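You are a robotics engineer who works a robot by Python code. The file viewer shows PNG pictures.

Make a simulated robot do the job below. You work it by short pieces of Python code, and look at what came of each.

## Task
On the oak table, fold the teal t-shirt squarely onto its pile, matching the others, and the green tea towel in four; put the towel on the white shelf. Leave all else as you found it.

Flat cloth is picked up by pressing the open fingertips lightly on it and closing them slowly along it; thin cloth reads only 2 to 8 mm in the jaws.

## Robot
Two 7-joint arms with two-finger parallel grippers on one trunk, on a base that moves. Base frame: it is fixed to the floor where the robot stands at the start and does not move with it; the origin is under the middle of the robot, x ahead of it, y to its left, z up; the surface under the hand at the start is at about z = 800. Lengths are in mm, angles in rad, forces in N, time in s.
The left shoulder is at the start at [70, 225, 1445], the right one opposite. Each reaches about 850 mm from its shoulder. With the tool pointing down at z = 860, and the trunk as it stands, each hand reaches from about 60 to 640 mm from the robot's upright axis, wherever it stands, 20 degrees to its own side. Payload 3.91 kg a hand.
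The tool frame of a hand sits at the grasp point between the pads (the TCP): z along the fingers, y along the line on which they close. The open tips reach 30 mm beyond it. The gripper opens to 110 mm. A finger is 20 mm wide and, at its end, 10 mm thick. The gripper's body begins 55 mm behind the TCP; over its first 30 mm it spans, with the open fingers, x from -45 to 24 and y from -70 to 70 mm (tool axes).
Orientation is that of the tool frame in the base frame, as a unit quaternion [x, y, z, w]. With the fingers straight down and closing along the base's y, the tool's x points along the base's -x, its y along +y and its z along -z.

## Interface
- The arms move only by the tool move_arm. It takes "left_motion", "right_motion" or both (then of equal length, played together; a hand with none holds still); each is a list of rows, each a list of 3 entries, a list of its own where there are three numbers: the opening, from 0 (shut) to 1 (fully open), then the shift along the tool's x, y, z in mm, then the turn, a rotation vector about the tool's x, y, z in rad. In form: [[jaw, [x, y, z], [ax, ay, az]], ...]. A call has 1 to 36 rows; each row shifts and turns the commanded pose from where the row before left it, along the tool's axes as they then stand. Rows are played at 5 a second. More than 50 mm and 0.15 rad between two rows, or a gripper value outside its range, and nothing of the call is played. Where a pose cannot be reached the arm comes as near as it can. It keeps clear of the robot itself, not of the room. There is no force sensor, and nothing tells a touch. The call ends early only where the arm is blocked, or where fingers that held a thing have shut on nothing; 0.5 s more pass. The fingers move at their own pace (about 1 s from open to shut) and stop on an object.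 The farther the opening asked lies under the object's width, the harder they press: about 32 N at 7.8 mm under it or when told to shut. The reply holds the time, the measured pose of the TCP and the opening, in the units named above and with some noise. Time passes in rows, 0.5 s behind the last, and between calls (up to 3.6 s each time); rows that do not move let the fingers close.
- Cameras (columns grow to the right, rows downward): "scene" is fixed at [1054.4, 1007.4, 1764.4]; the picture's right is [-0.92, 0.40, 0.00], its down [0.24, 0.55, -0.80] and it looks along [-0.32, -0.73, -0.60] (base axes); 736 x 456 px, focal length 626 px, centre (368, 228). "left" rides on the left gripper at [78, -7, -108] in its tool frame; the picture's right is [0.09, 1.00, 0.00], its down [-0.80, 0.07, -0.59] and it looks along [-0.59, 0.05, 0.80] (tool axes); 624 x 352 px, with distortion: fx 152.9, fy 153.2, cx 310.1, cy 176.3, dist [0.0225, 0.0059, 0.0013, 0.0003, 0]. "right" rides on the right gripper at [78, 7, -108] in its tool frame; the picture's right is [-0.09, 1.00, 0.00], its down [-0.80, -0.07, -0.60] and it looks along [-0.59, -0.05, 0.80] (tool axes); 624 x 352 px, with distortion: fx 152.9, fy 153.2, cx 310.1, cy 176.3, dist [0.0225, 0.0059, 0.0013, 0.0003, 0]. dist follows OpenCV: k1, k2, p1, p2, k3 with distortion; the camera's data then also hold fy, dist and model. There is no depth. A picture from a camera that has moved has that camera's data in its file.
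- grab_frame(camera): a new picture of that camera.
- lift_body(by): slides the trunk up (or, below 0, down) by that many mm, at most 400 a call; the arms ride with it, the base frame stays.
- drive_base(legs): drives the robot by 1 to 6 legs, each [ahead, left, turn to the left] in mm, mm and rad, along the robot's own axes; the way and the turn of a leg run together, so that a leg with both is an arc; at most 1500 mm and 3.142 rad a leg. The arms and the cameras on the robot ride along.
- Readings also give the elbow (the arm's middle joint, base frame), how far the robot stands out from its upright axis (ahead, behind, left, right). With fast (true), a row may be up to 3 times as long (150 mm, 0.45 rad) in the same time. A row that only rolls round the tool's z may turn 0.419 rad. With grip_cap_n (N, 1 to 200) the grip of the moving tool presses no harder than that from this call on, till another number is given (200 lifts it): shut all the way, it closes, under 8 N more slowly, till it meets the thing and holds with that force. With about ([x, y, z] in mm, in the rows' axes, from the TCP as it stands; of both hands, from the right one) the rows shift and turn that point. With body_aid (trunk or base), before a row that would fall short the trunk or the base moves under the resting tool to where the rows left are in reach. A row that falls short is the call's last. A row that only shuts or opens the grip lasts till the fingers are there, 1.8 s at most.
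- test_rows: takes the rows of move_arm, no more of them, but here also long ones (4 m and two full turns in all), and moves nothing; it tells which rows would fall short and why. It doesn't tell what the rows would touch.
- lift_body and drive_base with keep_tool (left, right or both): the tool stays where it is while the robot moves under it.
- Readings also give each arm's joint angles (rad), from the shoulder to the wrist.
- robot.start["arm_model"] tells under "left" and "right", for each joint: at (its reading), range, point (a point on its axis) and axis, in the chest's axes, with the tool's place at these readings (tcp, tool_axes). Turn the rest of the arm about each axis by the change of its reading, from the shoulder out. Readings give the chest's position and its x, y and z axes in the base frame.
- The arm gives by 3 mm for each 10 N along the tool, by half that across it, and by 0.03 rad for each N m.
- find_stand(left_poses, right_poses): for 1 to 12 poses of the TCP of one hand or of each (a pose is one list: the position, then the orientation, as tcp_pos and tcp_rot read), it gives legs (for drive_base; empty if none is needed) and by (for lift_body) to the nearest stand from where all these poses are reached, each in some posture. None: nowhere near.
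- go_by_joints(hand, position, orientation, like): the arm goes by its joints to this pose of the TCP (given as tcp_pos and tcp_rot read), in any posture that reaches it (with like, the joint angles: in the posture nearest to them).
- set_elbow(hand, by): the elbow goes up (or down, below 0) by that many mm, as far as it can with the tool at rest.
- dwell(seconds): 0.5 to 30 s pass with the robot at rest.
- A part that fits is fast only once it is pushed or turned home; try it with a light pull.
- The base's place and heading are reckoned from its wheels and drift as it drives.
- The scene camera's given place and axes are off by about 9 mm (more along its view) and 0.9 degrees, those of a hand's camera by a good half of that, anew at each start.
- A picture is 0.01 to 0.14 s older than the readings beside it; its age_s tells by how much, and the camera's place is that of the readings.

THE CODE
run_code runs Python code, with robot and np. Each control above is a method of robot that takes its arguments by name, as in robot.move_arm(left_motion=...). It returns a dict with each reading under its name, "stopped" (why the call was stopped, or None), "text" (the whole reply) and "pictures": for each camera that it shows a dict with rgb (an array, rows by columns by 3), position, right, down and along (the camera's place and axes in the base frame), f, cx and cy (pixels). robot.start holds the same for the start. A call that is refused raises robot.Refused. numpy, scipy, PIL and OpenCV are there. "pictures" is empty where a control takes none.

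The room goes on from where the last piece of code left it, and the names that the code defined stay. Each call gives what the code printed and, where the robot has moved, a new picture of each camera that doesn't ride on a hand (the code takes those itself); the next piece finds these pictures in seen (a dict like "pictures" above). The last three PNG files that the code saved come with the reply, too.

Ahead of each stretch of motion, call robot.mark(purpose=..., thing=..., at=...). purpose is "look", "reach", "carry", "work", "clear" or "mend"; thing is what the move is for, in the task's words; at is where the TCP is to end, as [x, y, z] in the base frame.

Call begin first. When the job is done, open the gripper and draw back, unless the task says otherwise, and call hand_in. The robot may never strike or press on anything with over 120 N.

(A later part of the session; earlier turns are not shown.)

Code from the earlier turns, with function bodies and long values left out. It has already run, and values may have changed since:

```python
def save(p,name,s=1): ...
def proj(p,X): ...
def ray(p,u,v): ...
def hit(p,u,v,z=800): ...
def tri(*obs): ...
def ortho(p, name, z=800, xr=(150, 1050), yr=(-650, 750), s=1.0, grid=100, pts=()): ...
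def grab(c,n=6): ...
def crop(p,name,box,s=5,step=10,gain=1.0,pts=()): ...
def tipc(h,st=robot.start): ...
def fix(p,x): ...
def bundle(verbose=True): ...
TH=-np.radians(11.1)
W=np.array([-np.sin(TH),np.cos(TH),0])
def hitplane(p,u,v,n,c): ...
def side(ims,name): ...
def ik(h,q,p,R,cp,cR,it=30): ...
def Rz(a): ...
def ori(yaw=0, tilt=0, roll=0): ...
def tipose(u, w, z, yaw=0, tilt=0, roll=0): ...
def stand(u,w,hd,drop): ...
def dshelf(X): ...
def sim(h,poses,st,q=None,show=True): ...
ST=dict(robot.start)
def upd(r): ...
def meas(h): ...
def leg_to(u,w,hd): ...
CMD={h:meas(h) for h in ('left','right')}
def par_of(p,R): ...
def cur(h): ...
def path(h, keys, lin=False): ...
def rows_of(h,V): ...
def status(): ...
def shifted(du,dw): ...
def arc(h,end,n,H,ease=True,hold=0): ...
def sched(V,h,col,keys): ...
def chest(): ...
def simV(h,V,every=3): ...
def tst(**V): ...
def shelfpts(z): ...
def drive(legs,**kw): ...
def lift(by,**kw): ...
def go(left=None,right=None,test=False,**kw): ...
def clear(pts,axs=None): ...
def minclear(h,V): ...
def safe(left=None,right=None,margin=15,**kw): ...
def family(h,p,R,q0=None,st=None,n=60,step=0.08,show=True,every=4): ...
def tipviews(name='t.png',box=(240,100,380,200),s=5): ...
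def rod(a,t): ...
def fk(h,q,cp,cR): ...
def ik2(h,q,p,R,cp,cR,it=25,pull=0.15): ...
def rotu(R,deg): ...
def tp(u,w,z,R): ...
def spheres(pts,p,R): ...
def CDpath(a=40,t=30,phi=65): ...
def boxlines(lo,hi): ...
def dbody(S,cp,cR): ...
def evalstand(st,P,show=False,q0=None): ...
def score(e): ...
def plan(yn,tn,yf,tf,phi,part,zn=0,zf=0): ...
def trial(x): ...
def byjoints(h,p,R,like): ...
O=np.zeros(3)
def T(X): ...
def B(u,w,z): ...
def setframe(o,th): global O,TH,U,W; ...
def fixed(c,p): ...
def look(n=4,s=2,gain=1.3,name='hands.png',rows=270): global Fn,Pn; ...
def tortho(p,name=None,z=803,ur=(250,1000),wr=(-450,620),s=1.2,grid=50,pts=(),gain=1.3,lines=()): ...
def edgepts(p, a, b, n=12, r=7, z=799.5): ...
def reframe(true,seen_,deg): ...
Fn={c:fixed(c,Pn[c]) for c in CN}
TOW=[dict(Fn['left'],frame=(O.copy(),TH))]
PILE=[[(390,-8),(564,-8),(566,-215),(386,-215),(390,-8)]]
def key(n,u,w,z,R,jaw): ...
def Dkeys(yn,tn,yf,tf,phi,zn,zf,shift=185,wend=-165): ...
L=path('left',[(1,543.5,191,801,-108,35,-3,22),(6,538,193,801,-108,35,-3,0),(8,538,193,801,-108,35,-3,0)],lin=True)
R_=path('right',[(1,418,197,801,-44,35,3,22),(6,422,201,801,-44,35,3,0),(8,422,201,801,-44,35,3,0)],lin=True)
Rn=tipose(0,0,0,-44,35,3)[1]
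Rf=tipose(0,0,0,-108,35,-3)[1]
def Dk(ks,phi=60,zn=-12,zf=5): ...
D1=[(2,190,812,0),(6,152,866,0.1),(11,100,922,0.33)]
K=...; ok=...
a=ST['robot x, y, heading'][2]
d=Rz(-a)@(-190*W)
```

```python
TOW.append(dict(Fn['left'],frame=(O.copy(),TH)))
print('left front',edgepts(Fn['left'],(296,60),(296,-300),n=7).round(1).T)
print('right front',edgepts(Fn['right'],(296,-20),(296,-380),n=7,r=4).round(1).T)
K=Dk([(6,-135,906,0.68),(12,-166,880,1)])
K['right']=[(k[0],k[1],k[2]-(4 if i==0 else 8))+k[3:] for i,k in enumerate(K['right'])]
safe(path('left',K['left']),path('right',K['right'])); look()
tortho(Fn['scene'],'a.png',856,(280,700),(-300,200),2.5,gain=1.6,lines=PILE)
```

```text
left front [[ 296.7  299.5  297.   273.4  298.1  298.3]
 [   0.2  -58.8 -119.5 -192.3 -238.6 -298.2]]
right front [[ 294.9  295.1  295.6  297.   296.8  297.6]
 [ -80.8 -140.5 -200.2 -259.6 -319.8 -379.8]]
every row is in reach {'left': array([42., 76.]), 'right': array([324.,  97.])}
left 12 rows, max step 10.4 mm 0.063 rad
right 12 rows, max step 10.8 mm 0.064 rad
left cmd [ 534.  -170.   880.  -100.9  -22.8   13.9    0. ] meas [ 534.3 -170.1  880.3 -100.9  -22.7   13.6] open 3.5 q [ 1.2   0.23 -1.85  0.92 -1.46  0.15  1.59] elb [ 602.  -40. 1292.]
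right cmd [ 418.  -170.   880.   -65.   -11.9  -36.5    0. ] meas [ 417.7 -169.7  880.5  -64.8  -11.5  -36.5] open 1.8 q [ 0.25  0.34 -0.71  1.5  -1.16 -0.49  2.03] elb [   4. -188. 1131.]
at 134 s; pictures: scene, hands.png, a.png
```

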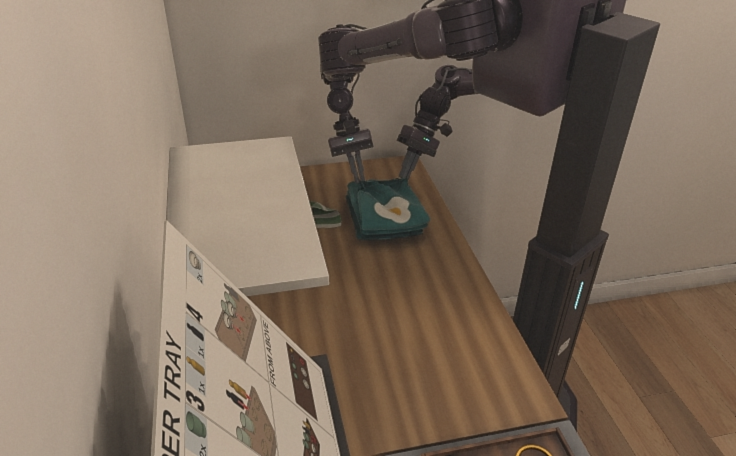

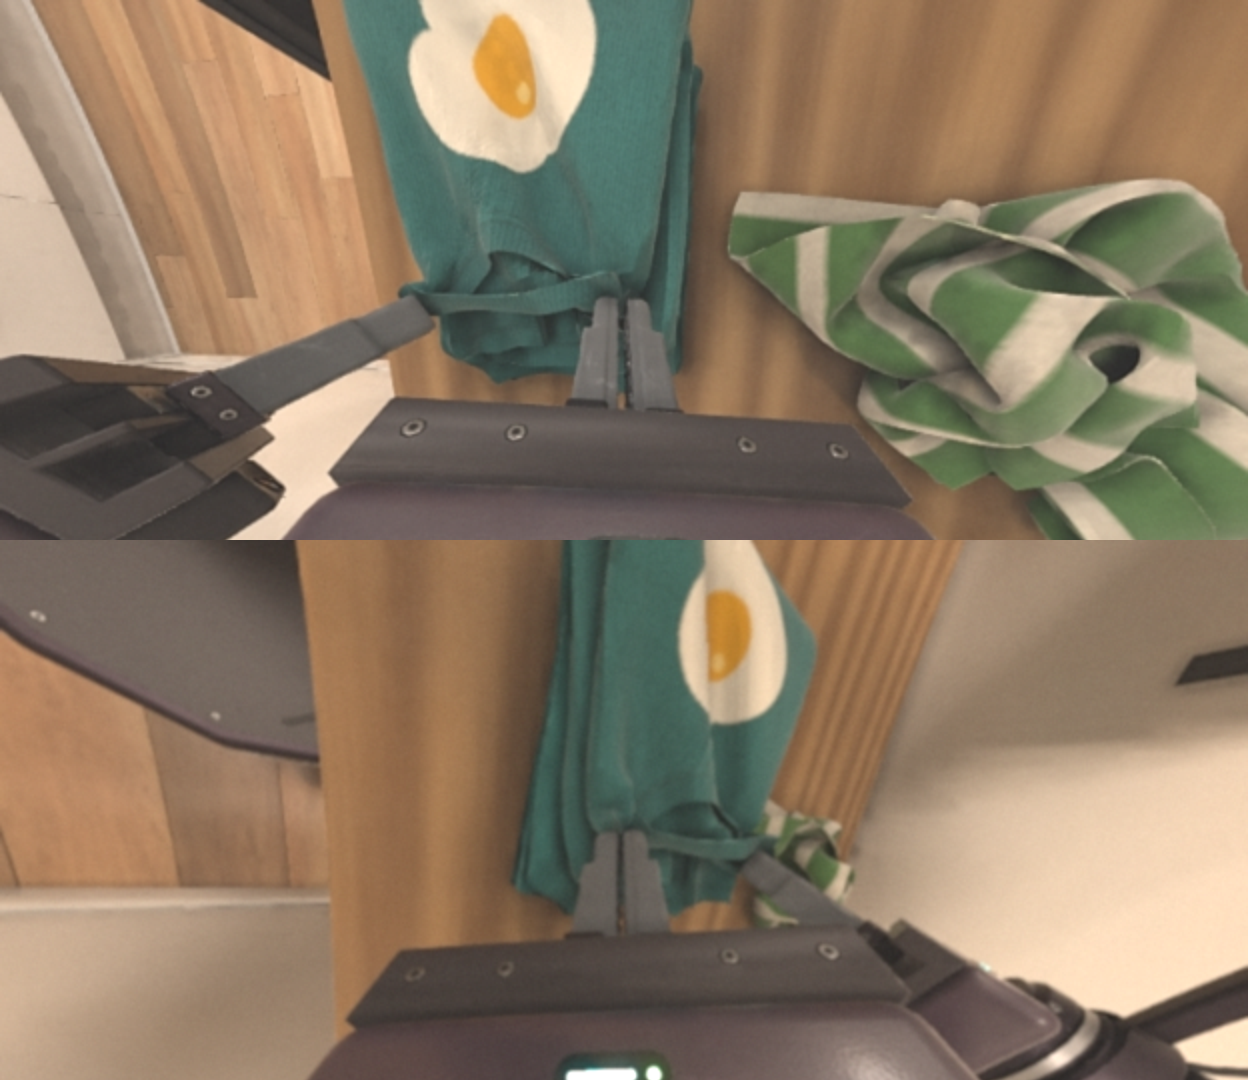

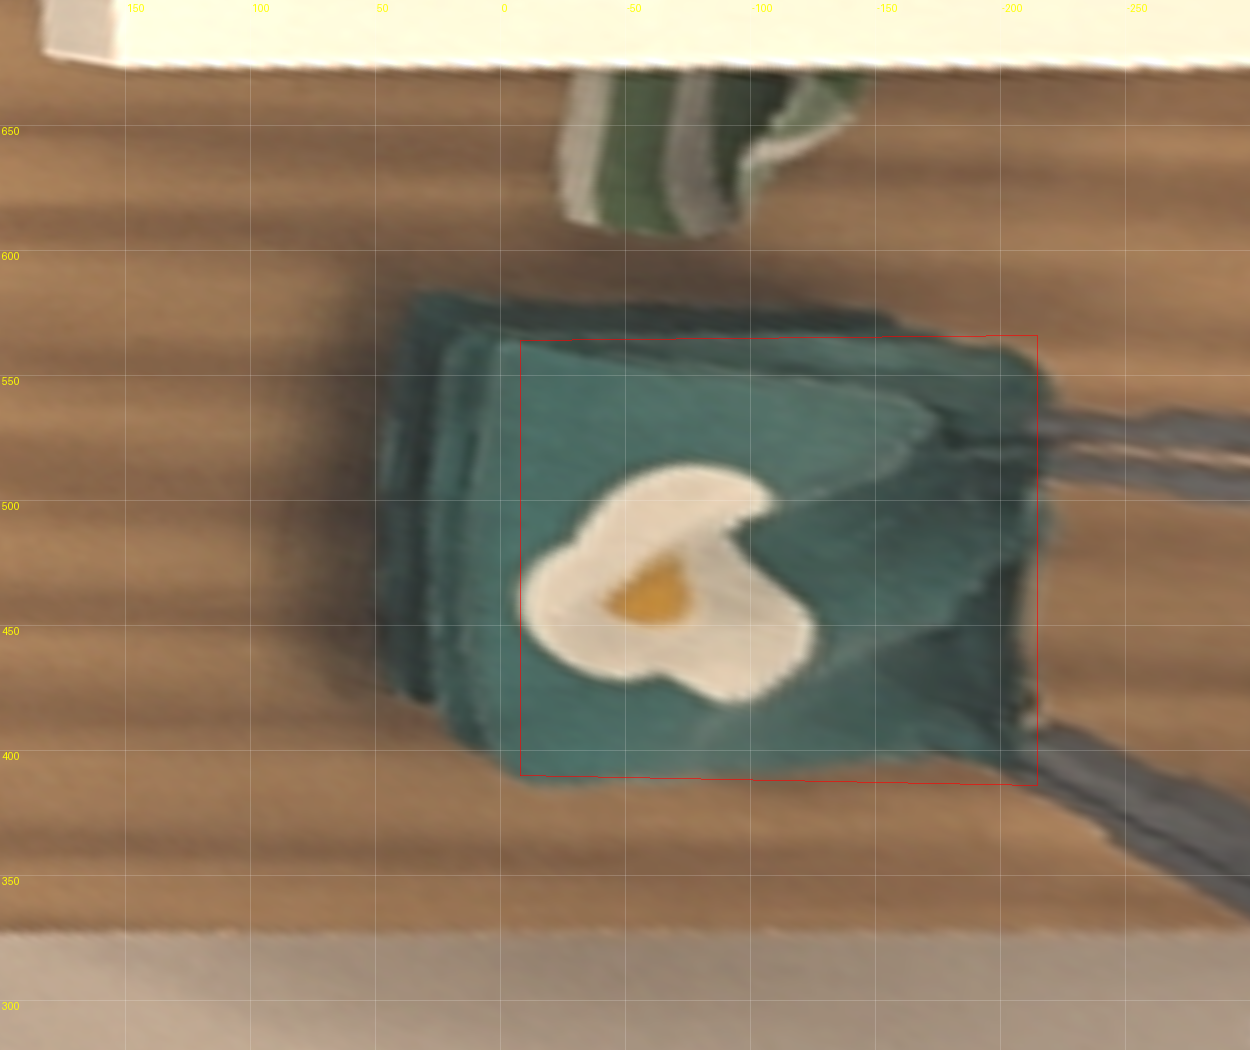

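```python
look(n=6,name=None); status()
TOW.append(dict(Fn['left'],frame=(O.copy(),TH)))
crop(Pn['scene'],'a.png',(335,150,445,255),11,gain=1.8,step=10)
crop(Pn['left'],'b.png',(160,0,380,200),5,gain=1.5,step=10)
crop(Pn['right'],'c.png',(240,0,430,200),5,gain=2.0,step=10)
X,e=tri((Fn['left'],253,34),(Fn['right'],364,45)); print('yolk',T(X),e)
X,e=tri((Fn['left'],262,47),(Fn['right'],359,61)); print('glint',T(X),e)
```

```text
left cmd [ 534.  -170.   880.  -100.9  -22.8   13.9    0. ] meas [ 534.3 -170.1  880.3 -100.9  -22.7   13.6] open 3.5 q [ 1.2   0.23 -1.85  0.92 -1.46  0.15  1.59] elb [ 602.  -40. 1292.]
right cmd [ 418.  -170.   880.   -65.   -11.9  -36.5    0. ] meas [ 417.7 -169.7  880.5  -64.8  -11.5  -36.5] open 1.8 q [ 0.25  0.34 -0.71  1.5  -1.16 -0.49  2.03] elb [   4. -188. 1131.]
yolk [473.941 -46.111 869.658] [array([-1.2, -3.3]), array([-1.4,  2.7])]
glint [479.72  -55.533 862.566] [array([-0.3, -1. ]), array([-0.4,  0.8])]
at 134 s; pictures: a.png, b.png, c.png
```

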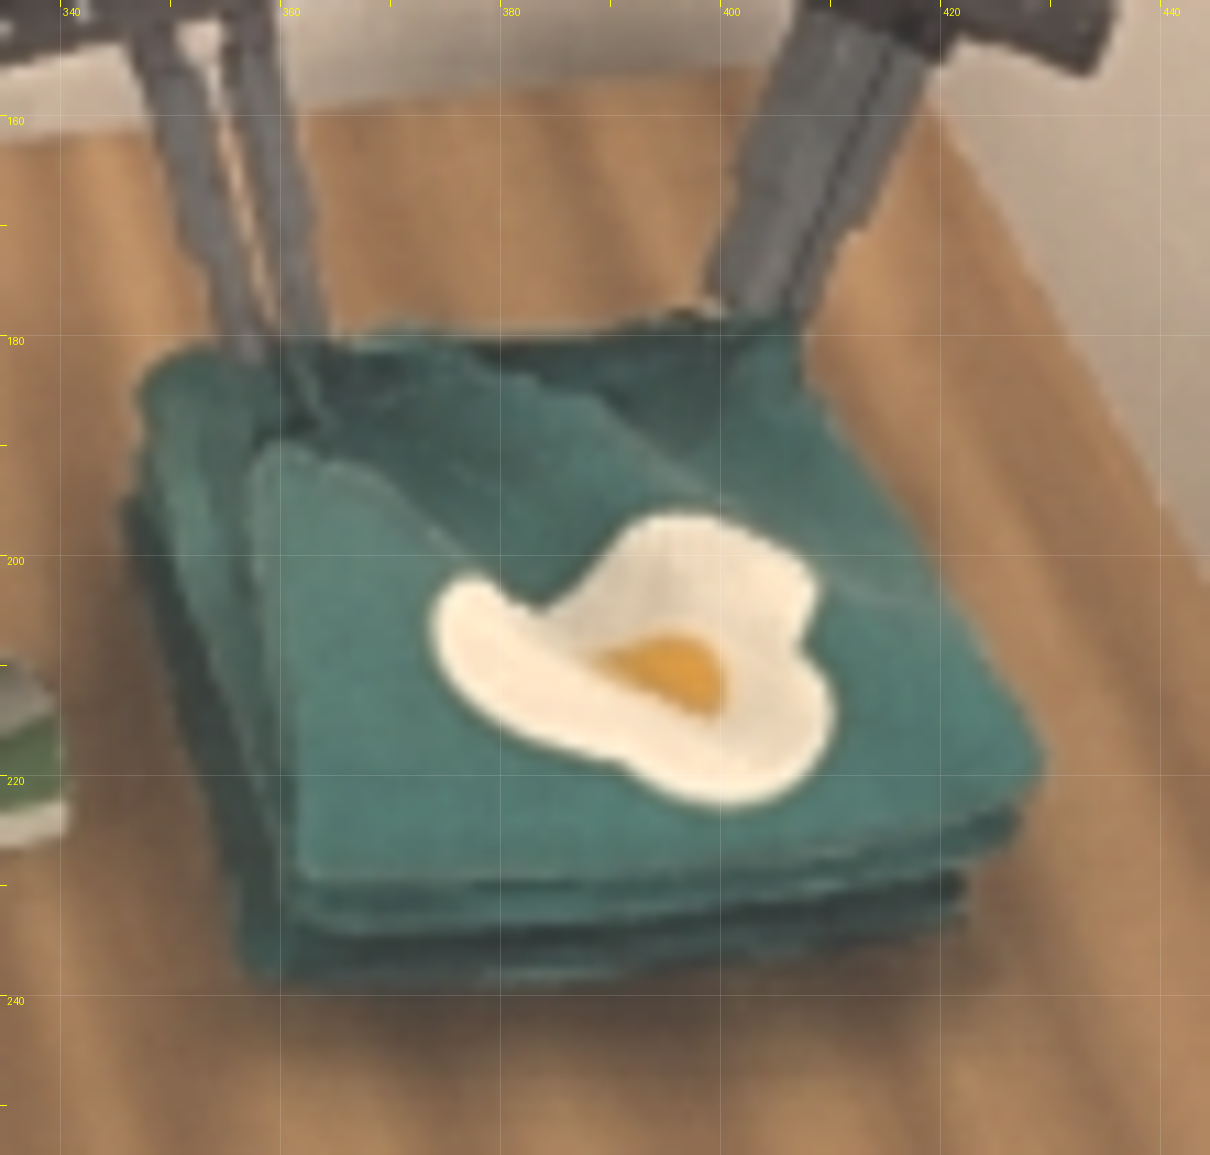

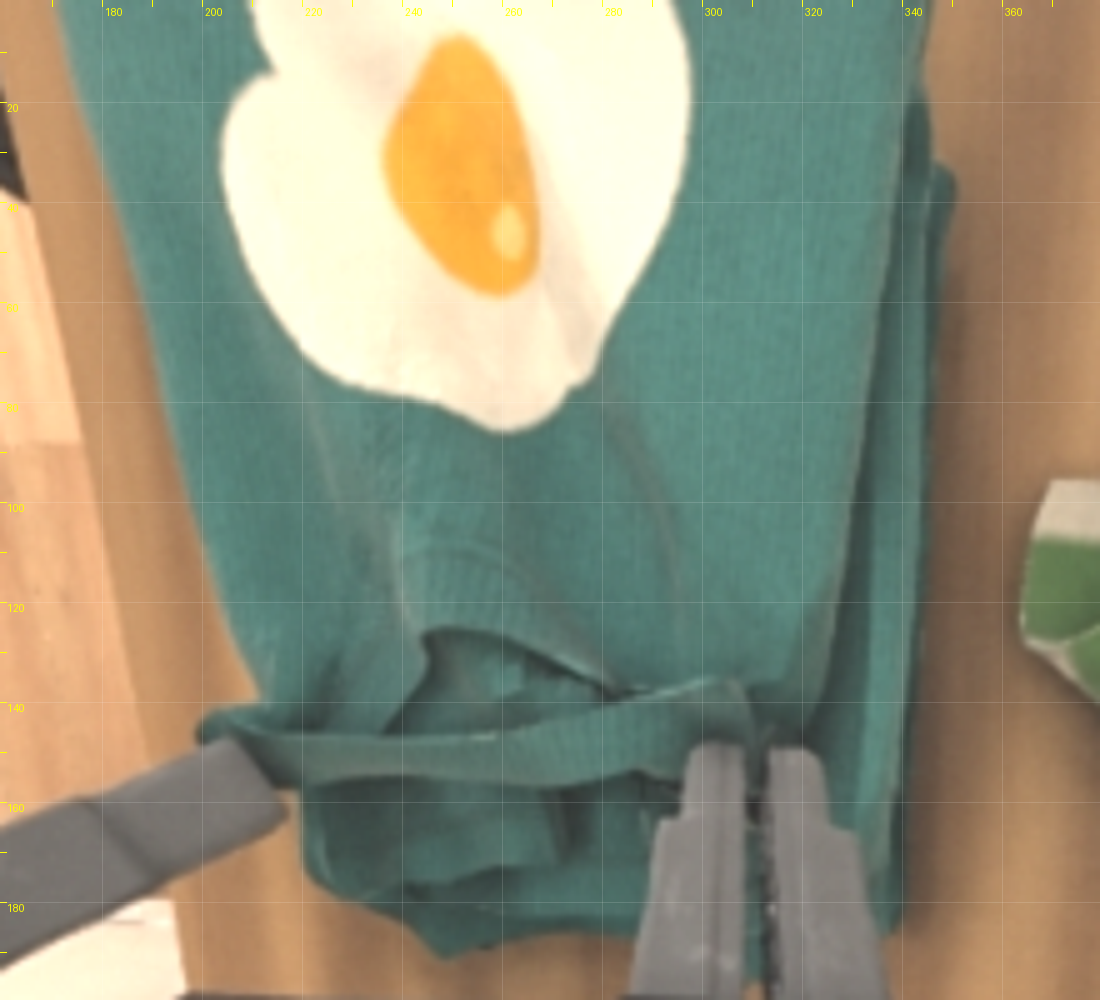

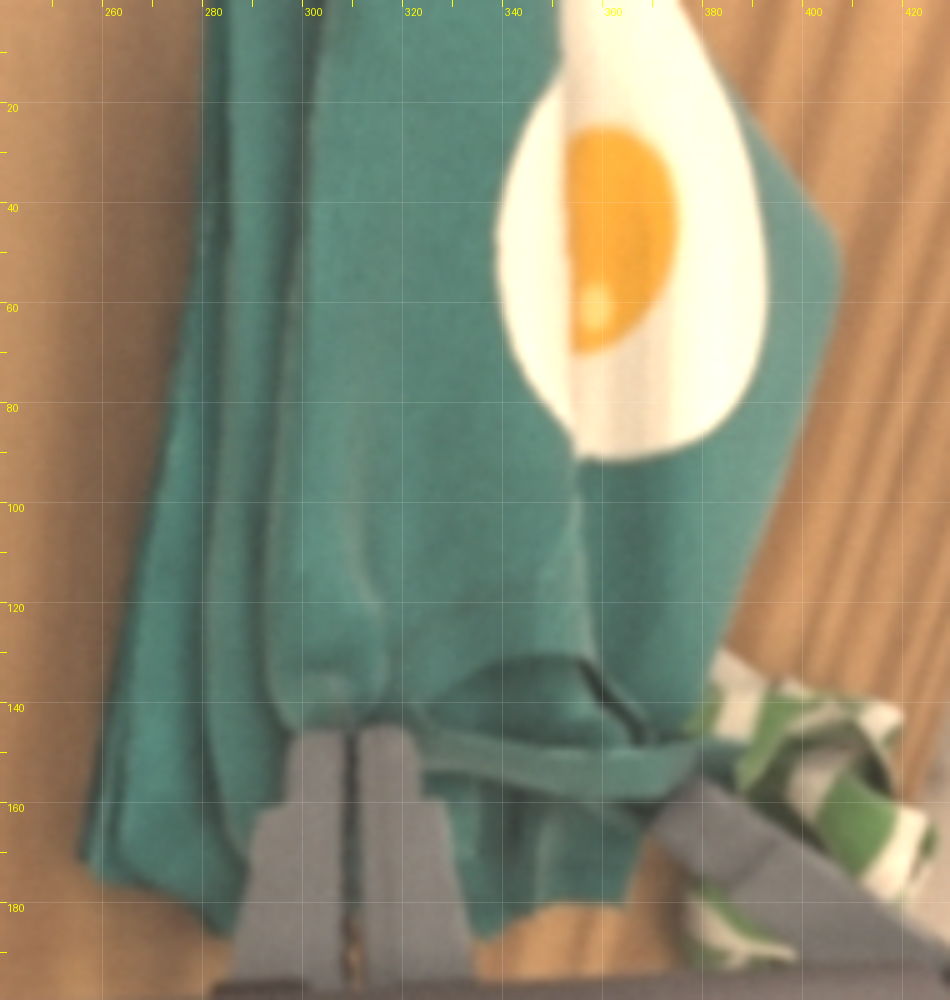

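```python
cl,cr=cur('left'),cur('right')
L=path('left',[(5,536,-194,877,*cl[3:6],0)]); R_=path('right',[(5,417,-194,878,*cr[3:6],0)])
safe(L,R_); look(name=None)
crop(Pn['scene'],'a.png',(335,150,445,255),9,gain=1.8,step=10)
crop(Pn['left'],'b.png',(160,0,380,200),4,gain=1.5,step=10)
tortho(Fn['scene'],'c.png',862,(330,620),(-280,80),3,gain=1.6,lines=PILE,pts=[(475.6,-75)])
```

```text
every row is in reach {'left': array([149.,  52.]), 'right': array([423.,  38.])}
left 5 rows, max step 4.9 mm 0.000 rad
right 5 rows, max step 4.8 mm 0.000 rad
left cmd [ 536.  -194.   877.  -100.9  -22.8   13.9    0. ] meas [ 536.3 -193.6  877.  -100.9  -22.7   13.8] open 3.5 q [ 1.25  0.1  -2.05  0.77 -1.39  0.36  1.57] elb [ 574.  -67. 1303.]
right cmd [ 417.  -194.   878.   -65.   -11.9  -36.5    0. ] meas [ 416.1 -194.1  877.7  -64.9  -11.6  -36.4] open 1.8 q [ 0.29  0.34 -0.69  1.43 -1.18 -0.46  2.  ] elb [   9. -198. 1135.]
at 136 s; pictures: scene, a.png, b.png, c.png
```

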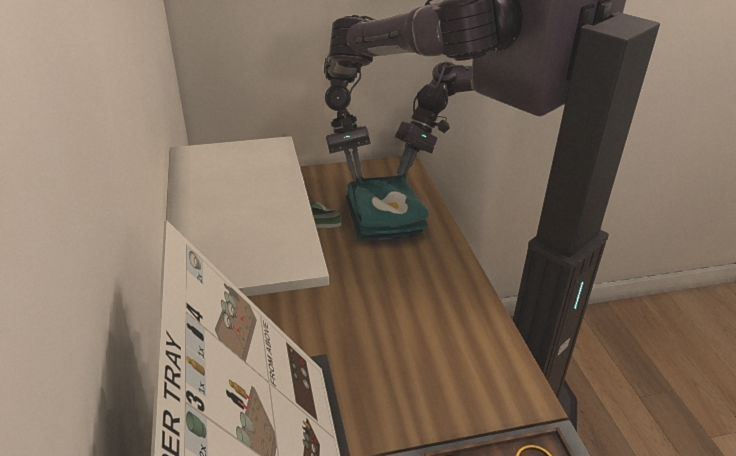

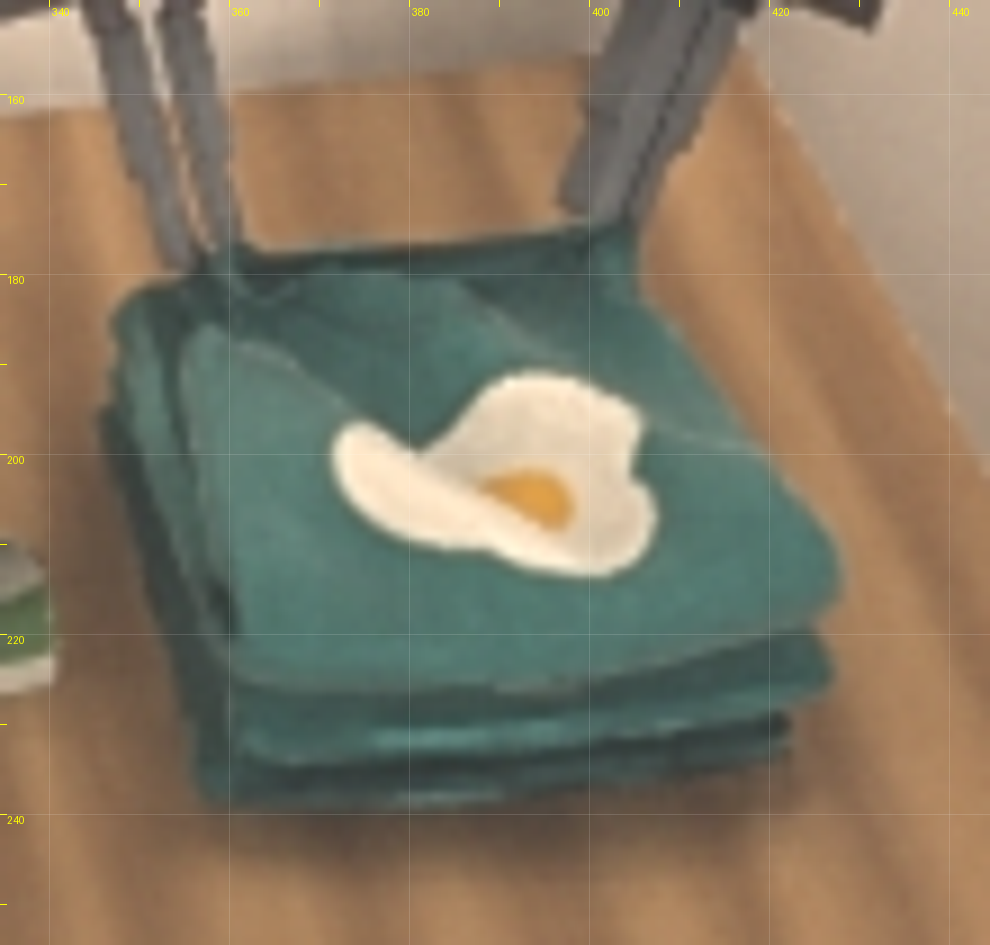

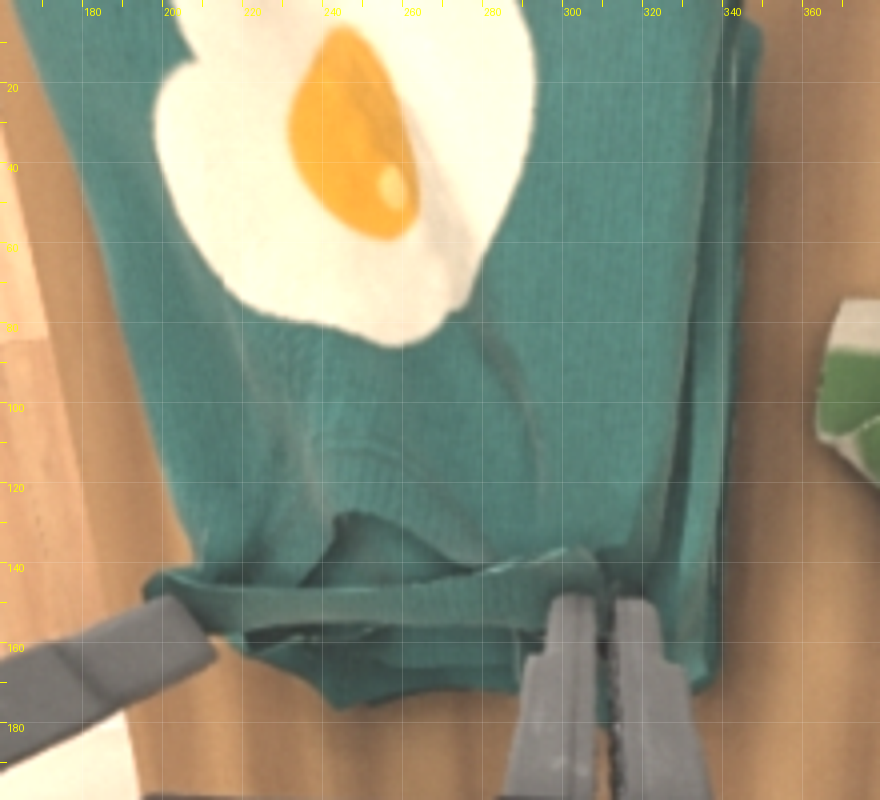

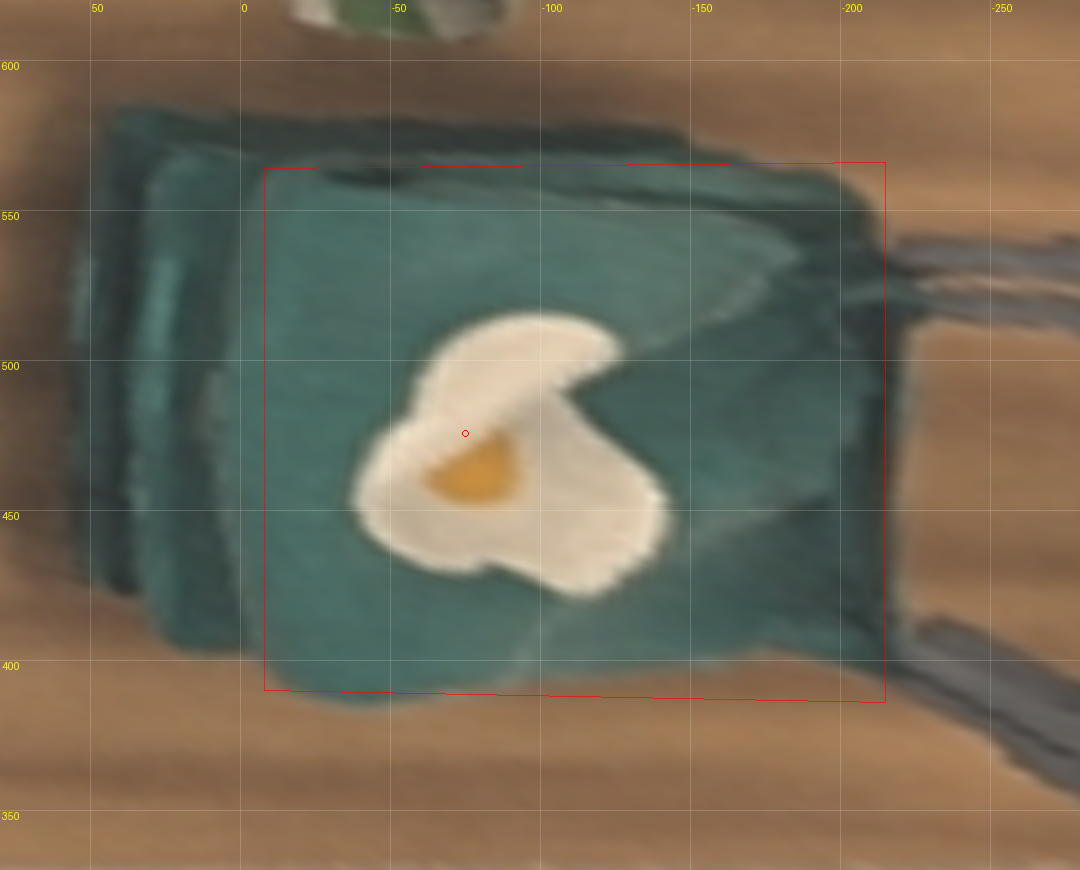

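```python
robot.mark(purpose='clear',thing='teal t-shirt',at=tipose(540,-205,905,-100,-15)[0].round().tolist())
cl,cr=cur('left'),cur('right')
L=path('left',[(2,537,-197,877,*cl[3:6],12),(4,539,-204,880,*cl[3:6],22),(7,542,-214,902,-100,-15,10,24)])
R_=path('right',[(2,416,-197,879,*cr[3:6],12),(4,414,-204,884,*cr[3:6],20),(7,408,-214,906,-62,-5,-28,22)])
safe(L,R_); look(name=None)
crop(Pn['scene'],'a.png',(335,150,445,255),9,gain=1.8,step=10)
crop(Pn['left'],'b.png',(160,0,380,200),4,gain=1.5,step=10)
crop(Pn['right'],'c.png',(240,0,430,200),4,gain=2.0,step=10)
```

```text
every row is in reach {'left': array([157.,  44.]), 'right': array([423.,  27.])}
left 7 rows, max step 10.2 mm 0.075 rad
right 7 rows, max step 10.3 mm 0.101 rad
left cmd [ 542. -214.  902. -100.  -15.   10.   24.] meas [ 542.  -213.8  902.7  -99.8  -15.     9.7] open 22.6 q [ 1.36  0.25 -2.03  1.08 -1.25  0.26  1.73] elb [ 615.  -48. 1337.]
right cmd [ 408. -214.  906.  -62.   -5.  -28.   22.] meas [ 407.2 -214.8  905.9  -61.9   -4.9  -28.2] open 22.8 q [ 0.37  0.37 -0.73  1.55 -1.28 -0.61  2.1 ] elb [  13. -218. 1146.]
at 139 s; pictures: scene, a.png, b.png, c.png
```

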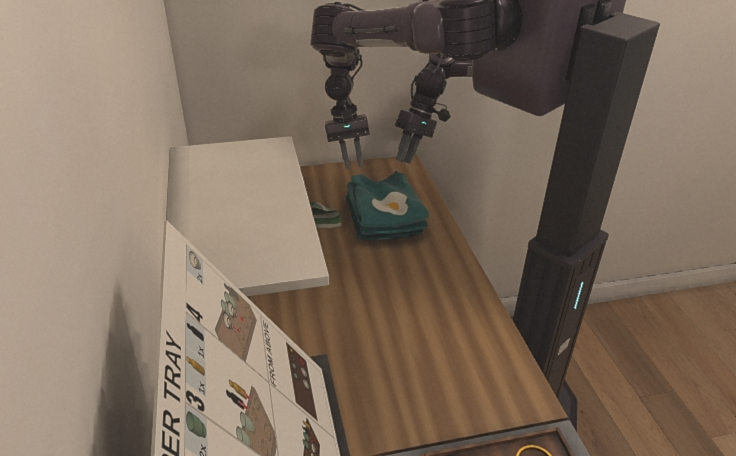

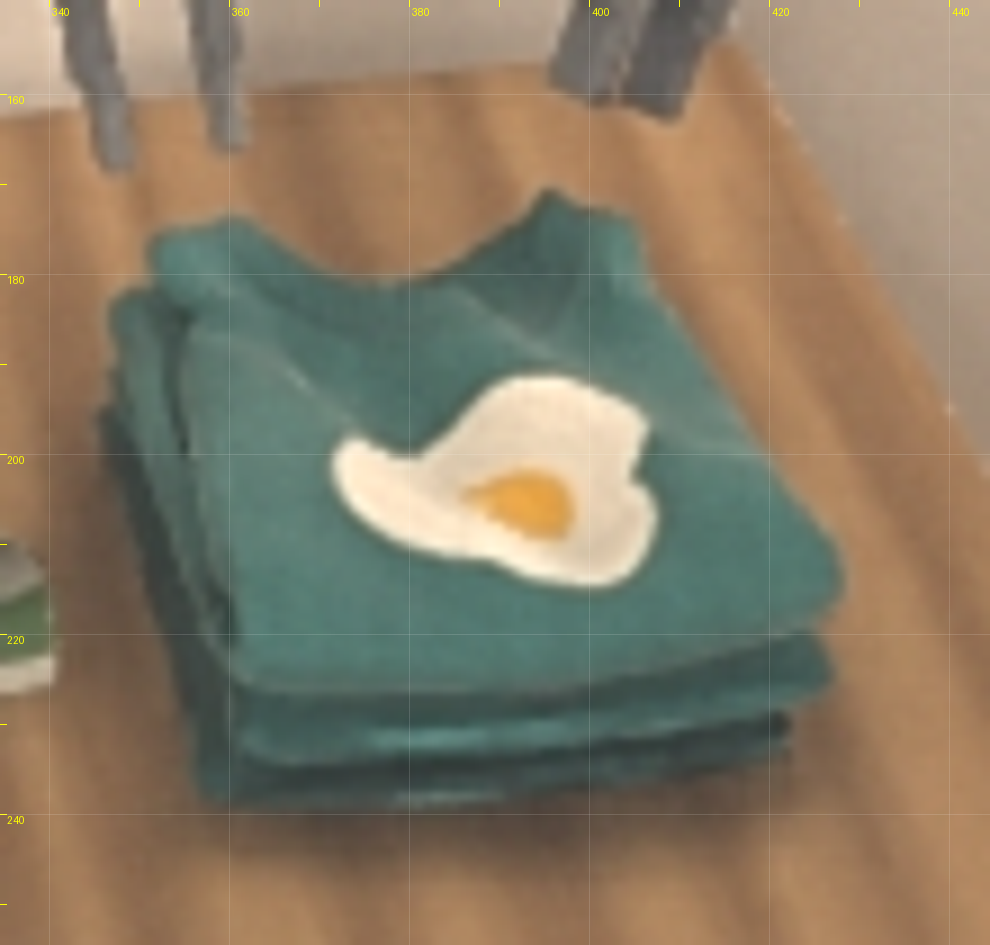

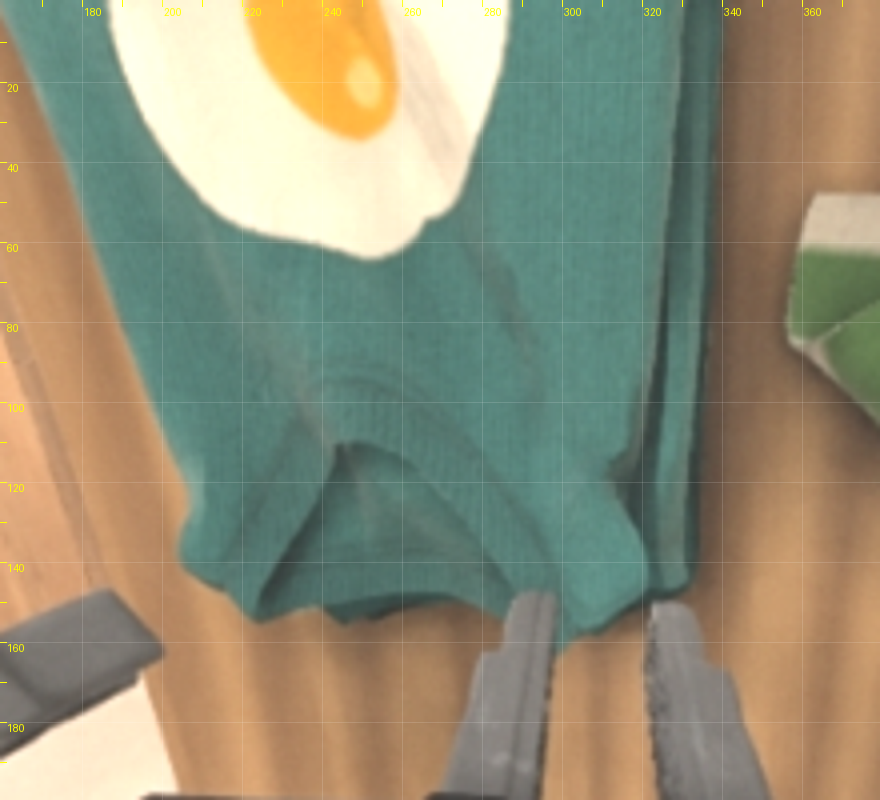

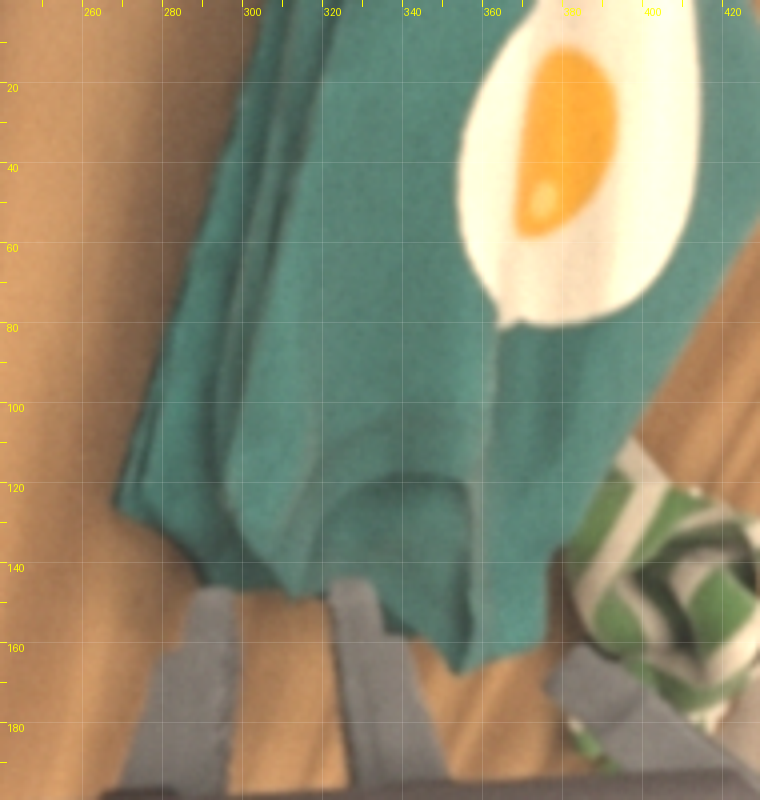

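```python
def t3(name,l=None,r=None,s=None):
    o=[(Fn[c],*q) for c,q in (('left',l),('right',r),('scene',s)) if q is not None]
    X,e=tri(*o); print(name,T(X).round(1),[np.round(x,1).tolist() for x in e]); return T(X)
t3('near tip',(224.5,155),(313.3,149),(395.5,170.5)); t3('far tip',(299.5,162.5),(353.8,168),(361,173.5))
t3('glint',(250.5,20),(375.5,49.5)); t3('near sh',(204.5,139),(296,122),(405,175)); t3('far sh',(321,149),(376,160),(351.5,176))
t3('neck',(245,110),(340,117.5)); t3('egg tip',(252,64),None,(394,191.5)); t3('egg notch',(265,54),None,(380,200))
ims=[tortho(Fn[c],None,865,(350,600),(-260,30),1.9,gain=g,grid=50,lines=PILE) for c,g in (('scene',1.7),('left',1.5),('right',2.0))]; side(ims,'a.png')
TOW.append(dict(Fn['left'],frame=(O.copy(),TH)))
save(Pn['left'],'b.png',2)
```

```text
near tip [ 425.1 -213.9  879.3] [[-1.6, -1.1], [-0.7, 1.0], [-0.7, 0.2]]
far tip [ 519.2 -228.7  870.8] [[-2.4, 0.8], [0.5, -0.2], [-0.9, 0.5]]
glint [478.8 -80.5 861.2] [[-0.1, -0.4], [-0.1, 0.2]]
near sh [ 399.5 -192.9  873.4] [[-1.0, -2.2], [1.3, 4.5], [0.8, 0.6]]
far sh [ 549.2 -207.6  880.9] [[-1.4, -1.1], [-0.1, 0.6], [-0.6, 0.0]]
neck [ 458.4 -164.7  866.8] [[0.3, 1.4], [0.5, -1.2]]
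egg tip [ 463.9 -118.4  871.1] [[-12.5, -0.6], [-4.3, 2.2]]
egg notch [ 490.9 -109.1  861.3] [[1.0, 0.1], [0.3, -0.2]]
at 139 s; pictures: a.png, b.png
```

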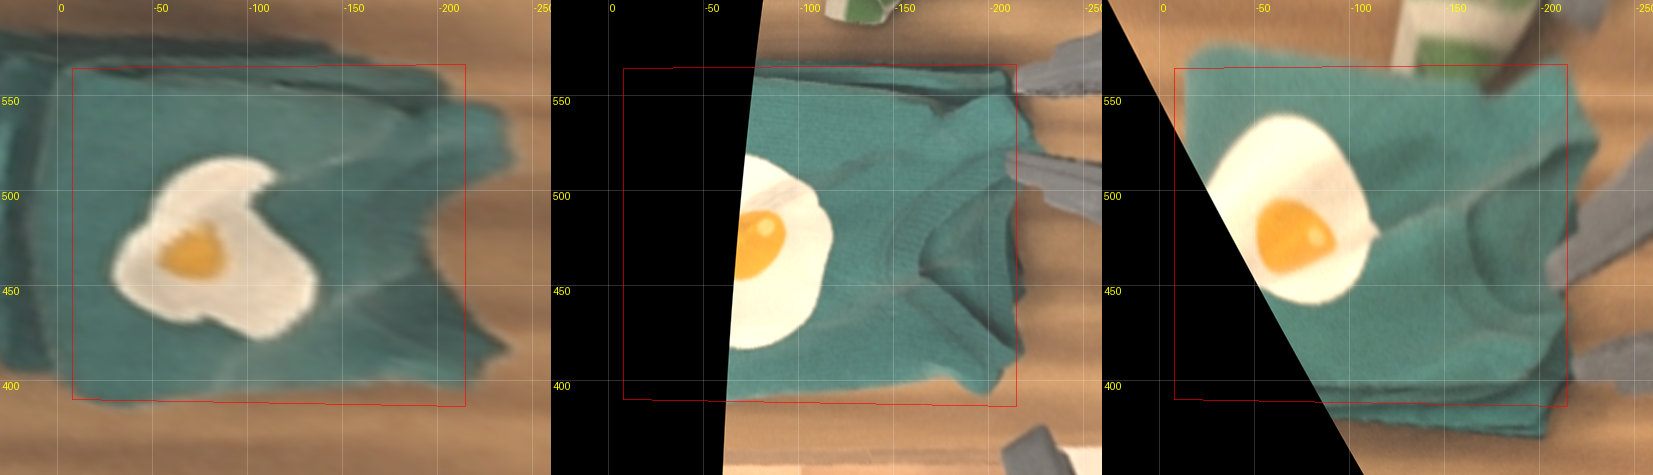

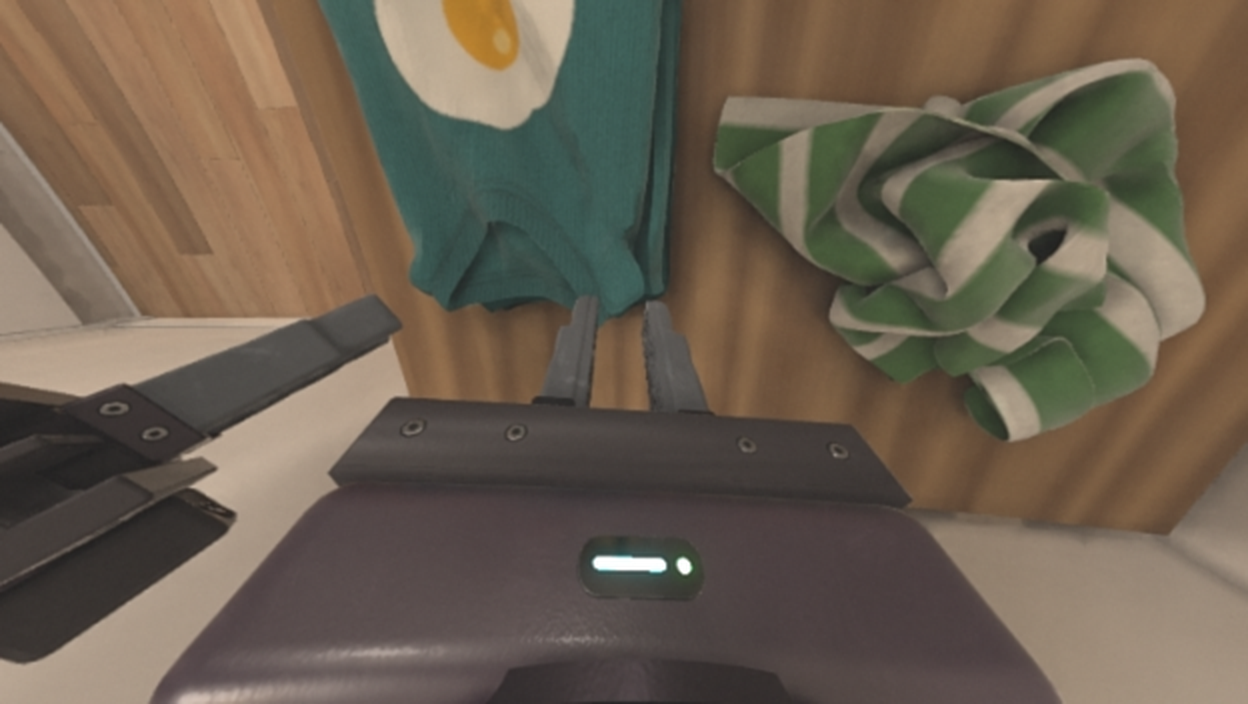

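```python
for yf,tf in [(-178,0),(-170,5),(-160,0)]:
    L=path('left',[(14,532,-152,898,yf,tf,0,70),(18,532,-152,851,yf,tf,0,70),(19,533,-152,850,yf,tf,0,70),(23,546,-152,850,yf,tf,0,70),(27,547,-152,900,yf,tf,0,70)])
    R_=path('right',[(14,418,-148,898,-3,15,0,70),(18,418,-148,851,-3,15,0,70),(19,417,-148,850,-3,15,0,70),(23,404,-148,850,-3,15,0,70),(27,403,-148,900,-3,15,0,70)])
    t=tst(left=L,right=R_); print(yf,tf,t[:300],minclear('left',L),minclear('right',R_))
    if t.startswith('every'): break
robot.mark(purpose='work',thing='teal t-shirt (pat and spread the shoulders flat)',at=tipose(546,-152,850,yf,tf)[0].round().tolist())
safe(L,R_); look()
crop(Pn['scene'],'a.png',(335,150,445,255),9,gain=1.8,step=10)
```

```text
-178 0 every row is in reach [127.  89.] [336.  47.]
every row is in reach {'left': array([127.,  89.]), 'right': array([336.,  47.])}
left 27 rows, max step 18.4 mm 0.178 rad
right 27 rows, max step 18.4 mm 0.151 rad
Traceback (most recent call last):
  File "code75", line 8, in <module>
    safe(L,R_); look()
    ~~~~^^^^^^
  File "code36", line 16, in safe
    return go(left,right,**kw)
  File "code35", line 5, in go
    r=_go(left,right,test,**kw)
  File "code13", line 39, in go
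    r=upd(robot.move_arm(**a,**kw))
          ~~~~~~~~~~~~~~^^^^^^^^^^
Refused: row 1 steps farther than a row can; nothing moved
at 139 s; pictures: scene
```

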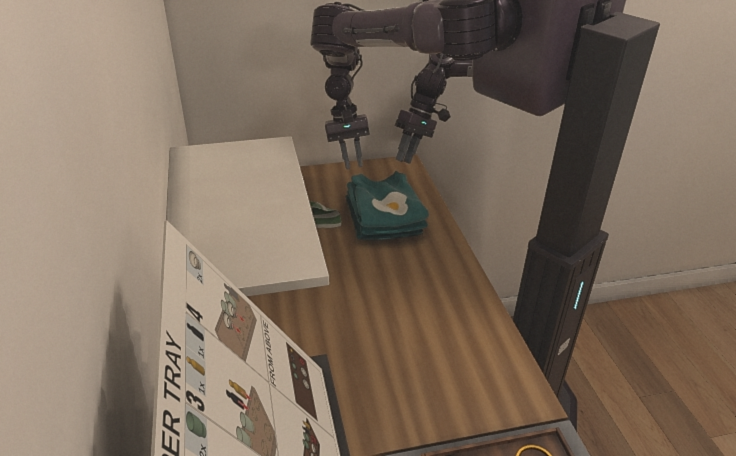

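```python
L=path('left',[(4,539,-197,901,-121,-11,7,36),(10,535,-170,899,-160,-3,2,60),(15,532,-152,890,-178,0,0,70),(18,532,-152,851,-178,0,0,70),(19,533,-152,850,-178,0,0,70),(23,546,-152,850,-178,0,0,70),(27,547,-152,900,-178,0,0,70)])
R_=path('right',[(4,411,-196,904,-46,0,-20,36),(10,415,-168,901,-19,10,-7,60),(15,418,-148,890,-3,15,0,70),(18,418,-148,851,-3,15,0,70),(19,417,-148,850,-3,15,0,70),(23,404,-148,850,-3,15,0,70),(27,403,-148,900,-3,15,0,70)])
safe(L,R_); look()
crop(Pn['scene'],'a.png',(335,150,445,255),9,gain=1.8,step=10)
```

```text
every row is in reach {'left': array([128.,  82.]), 'right': array([337.,  42.])}
left 27 rows, max step 18.4 mm 0.131 rad
right 27 rows, max step 18.4 mm 0.096 rad
left cmd [ 547. -152.  900. -178.   -0.    0.   70.] meas [ 547.3 -150.8  900.4 -177.9   -0.1   -0.1] open 69.5 q [ 1.42  0.64 -2.1   1.73 -0.97 -0.22  0.55] elb [ 686.   44. 1357.]
right cmd [ 403. -148.  900.   -3.   15.    0.   70.] meas [ 402.7 -148.5  900.2   -3.    14.9    0. ] open 70.1 q [ 0.73  0.37 -1.44  1.76 -1.12 -0.86  1.63] elb [  58. -280. 1193.]
at 146 s; pictures: scene, hands.png, a.png
```

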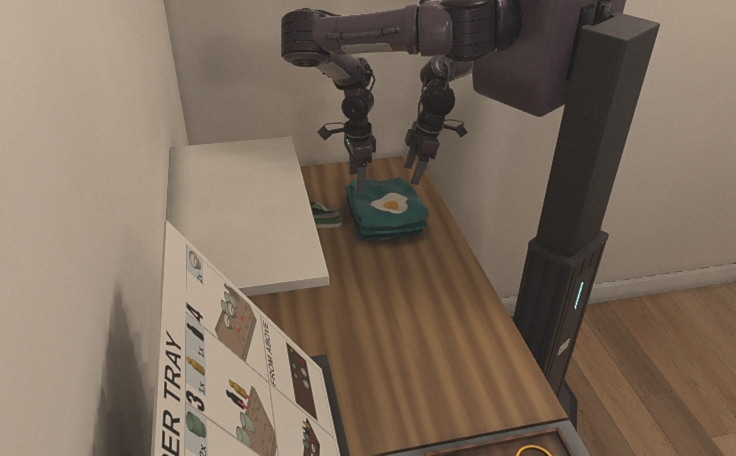

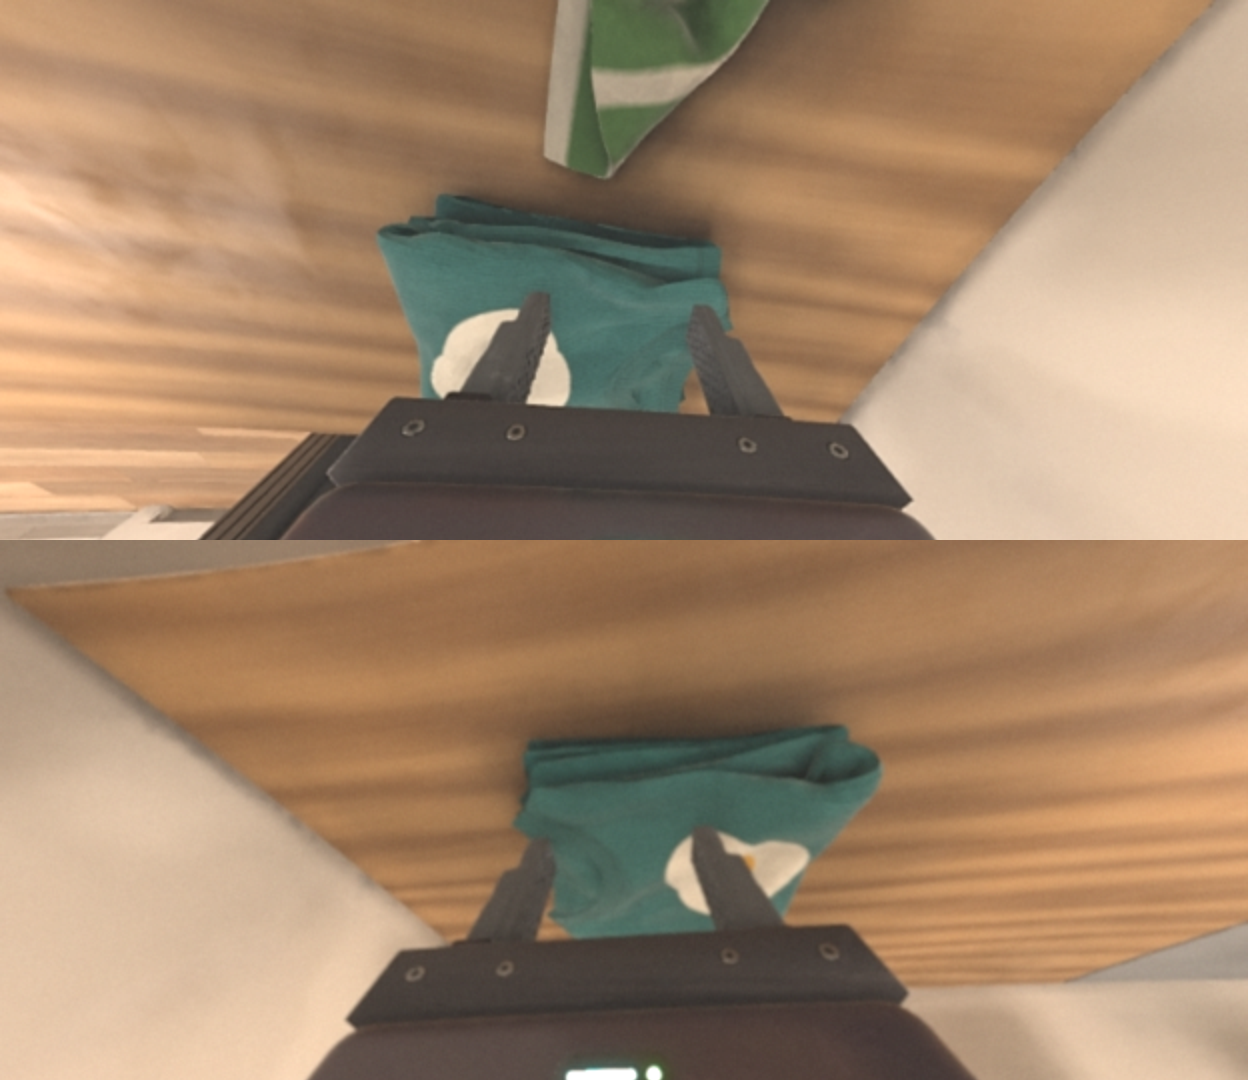

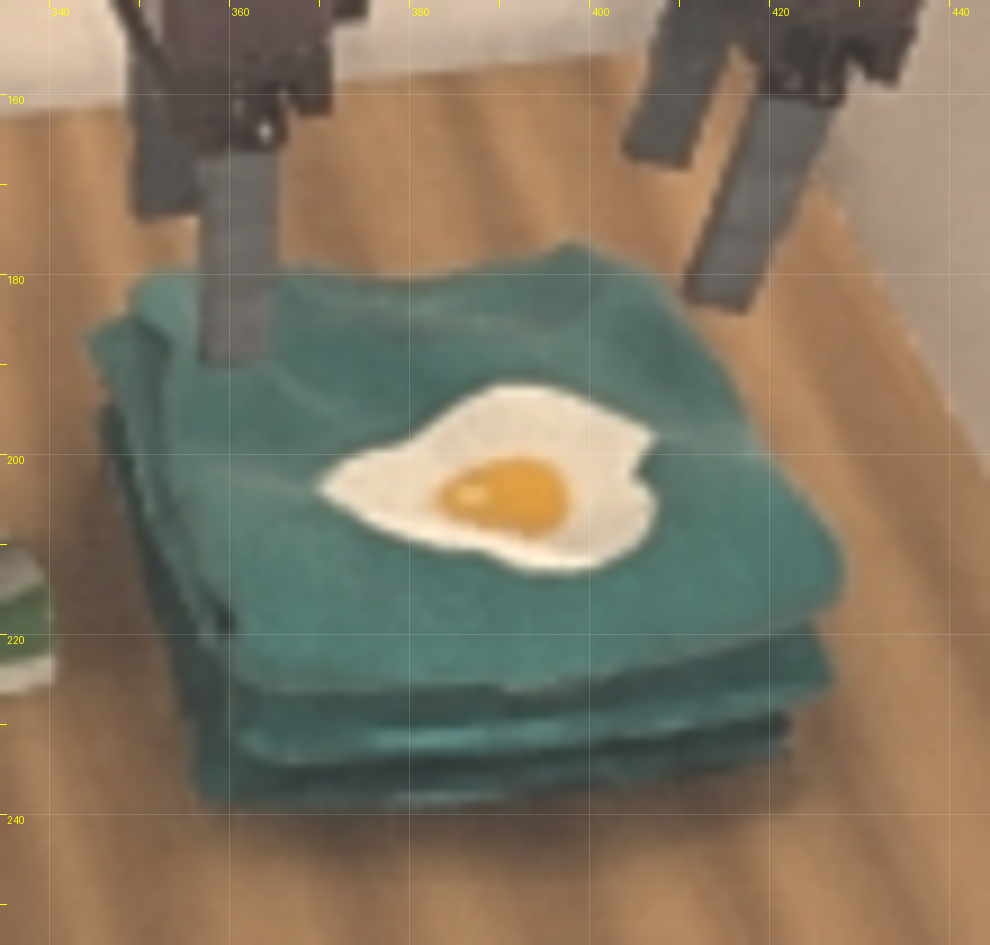

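```python
import inspect
look(0,name='hands.png') if False else None
status()
```

```text
left cmd [ 547. -152.  900. -178.   -0.    0.   70.] meas [ 547.3 -150.8  900.4 -177.9   -0.1   -0.1] open 69.5 q [ 1.42  0.64 -2.1   1.73 -0.97 -0.22  0.55] elb [ 686.   44. 1357.]
right cmd [ 403. -148.  900.   -3.   15.    0.   70.] meas [ 402.7 -148.5  900.2   -3.    14.9    0. ] open 70.1 q [ 0.73  0.37 -1.44  1.76 -1.12 -0.86  1.63] elb [  58. -280. 1193.]
at 146 s; pictures: none, as the robot has not moved
```

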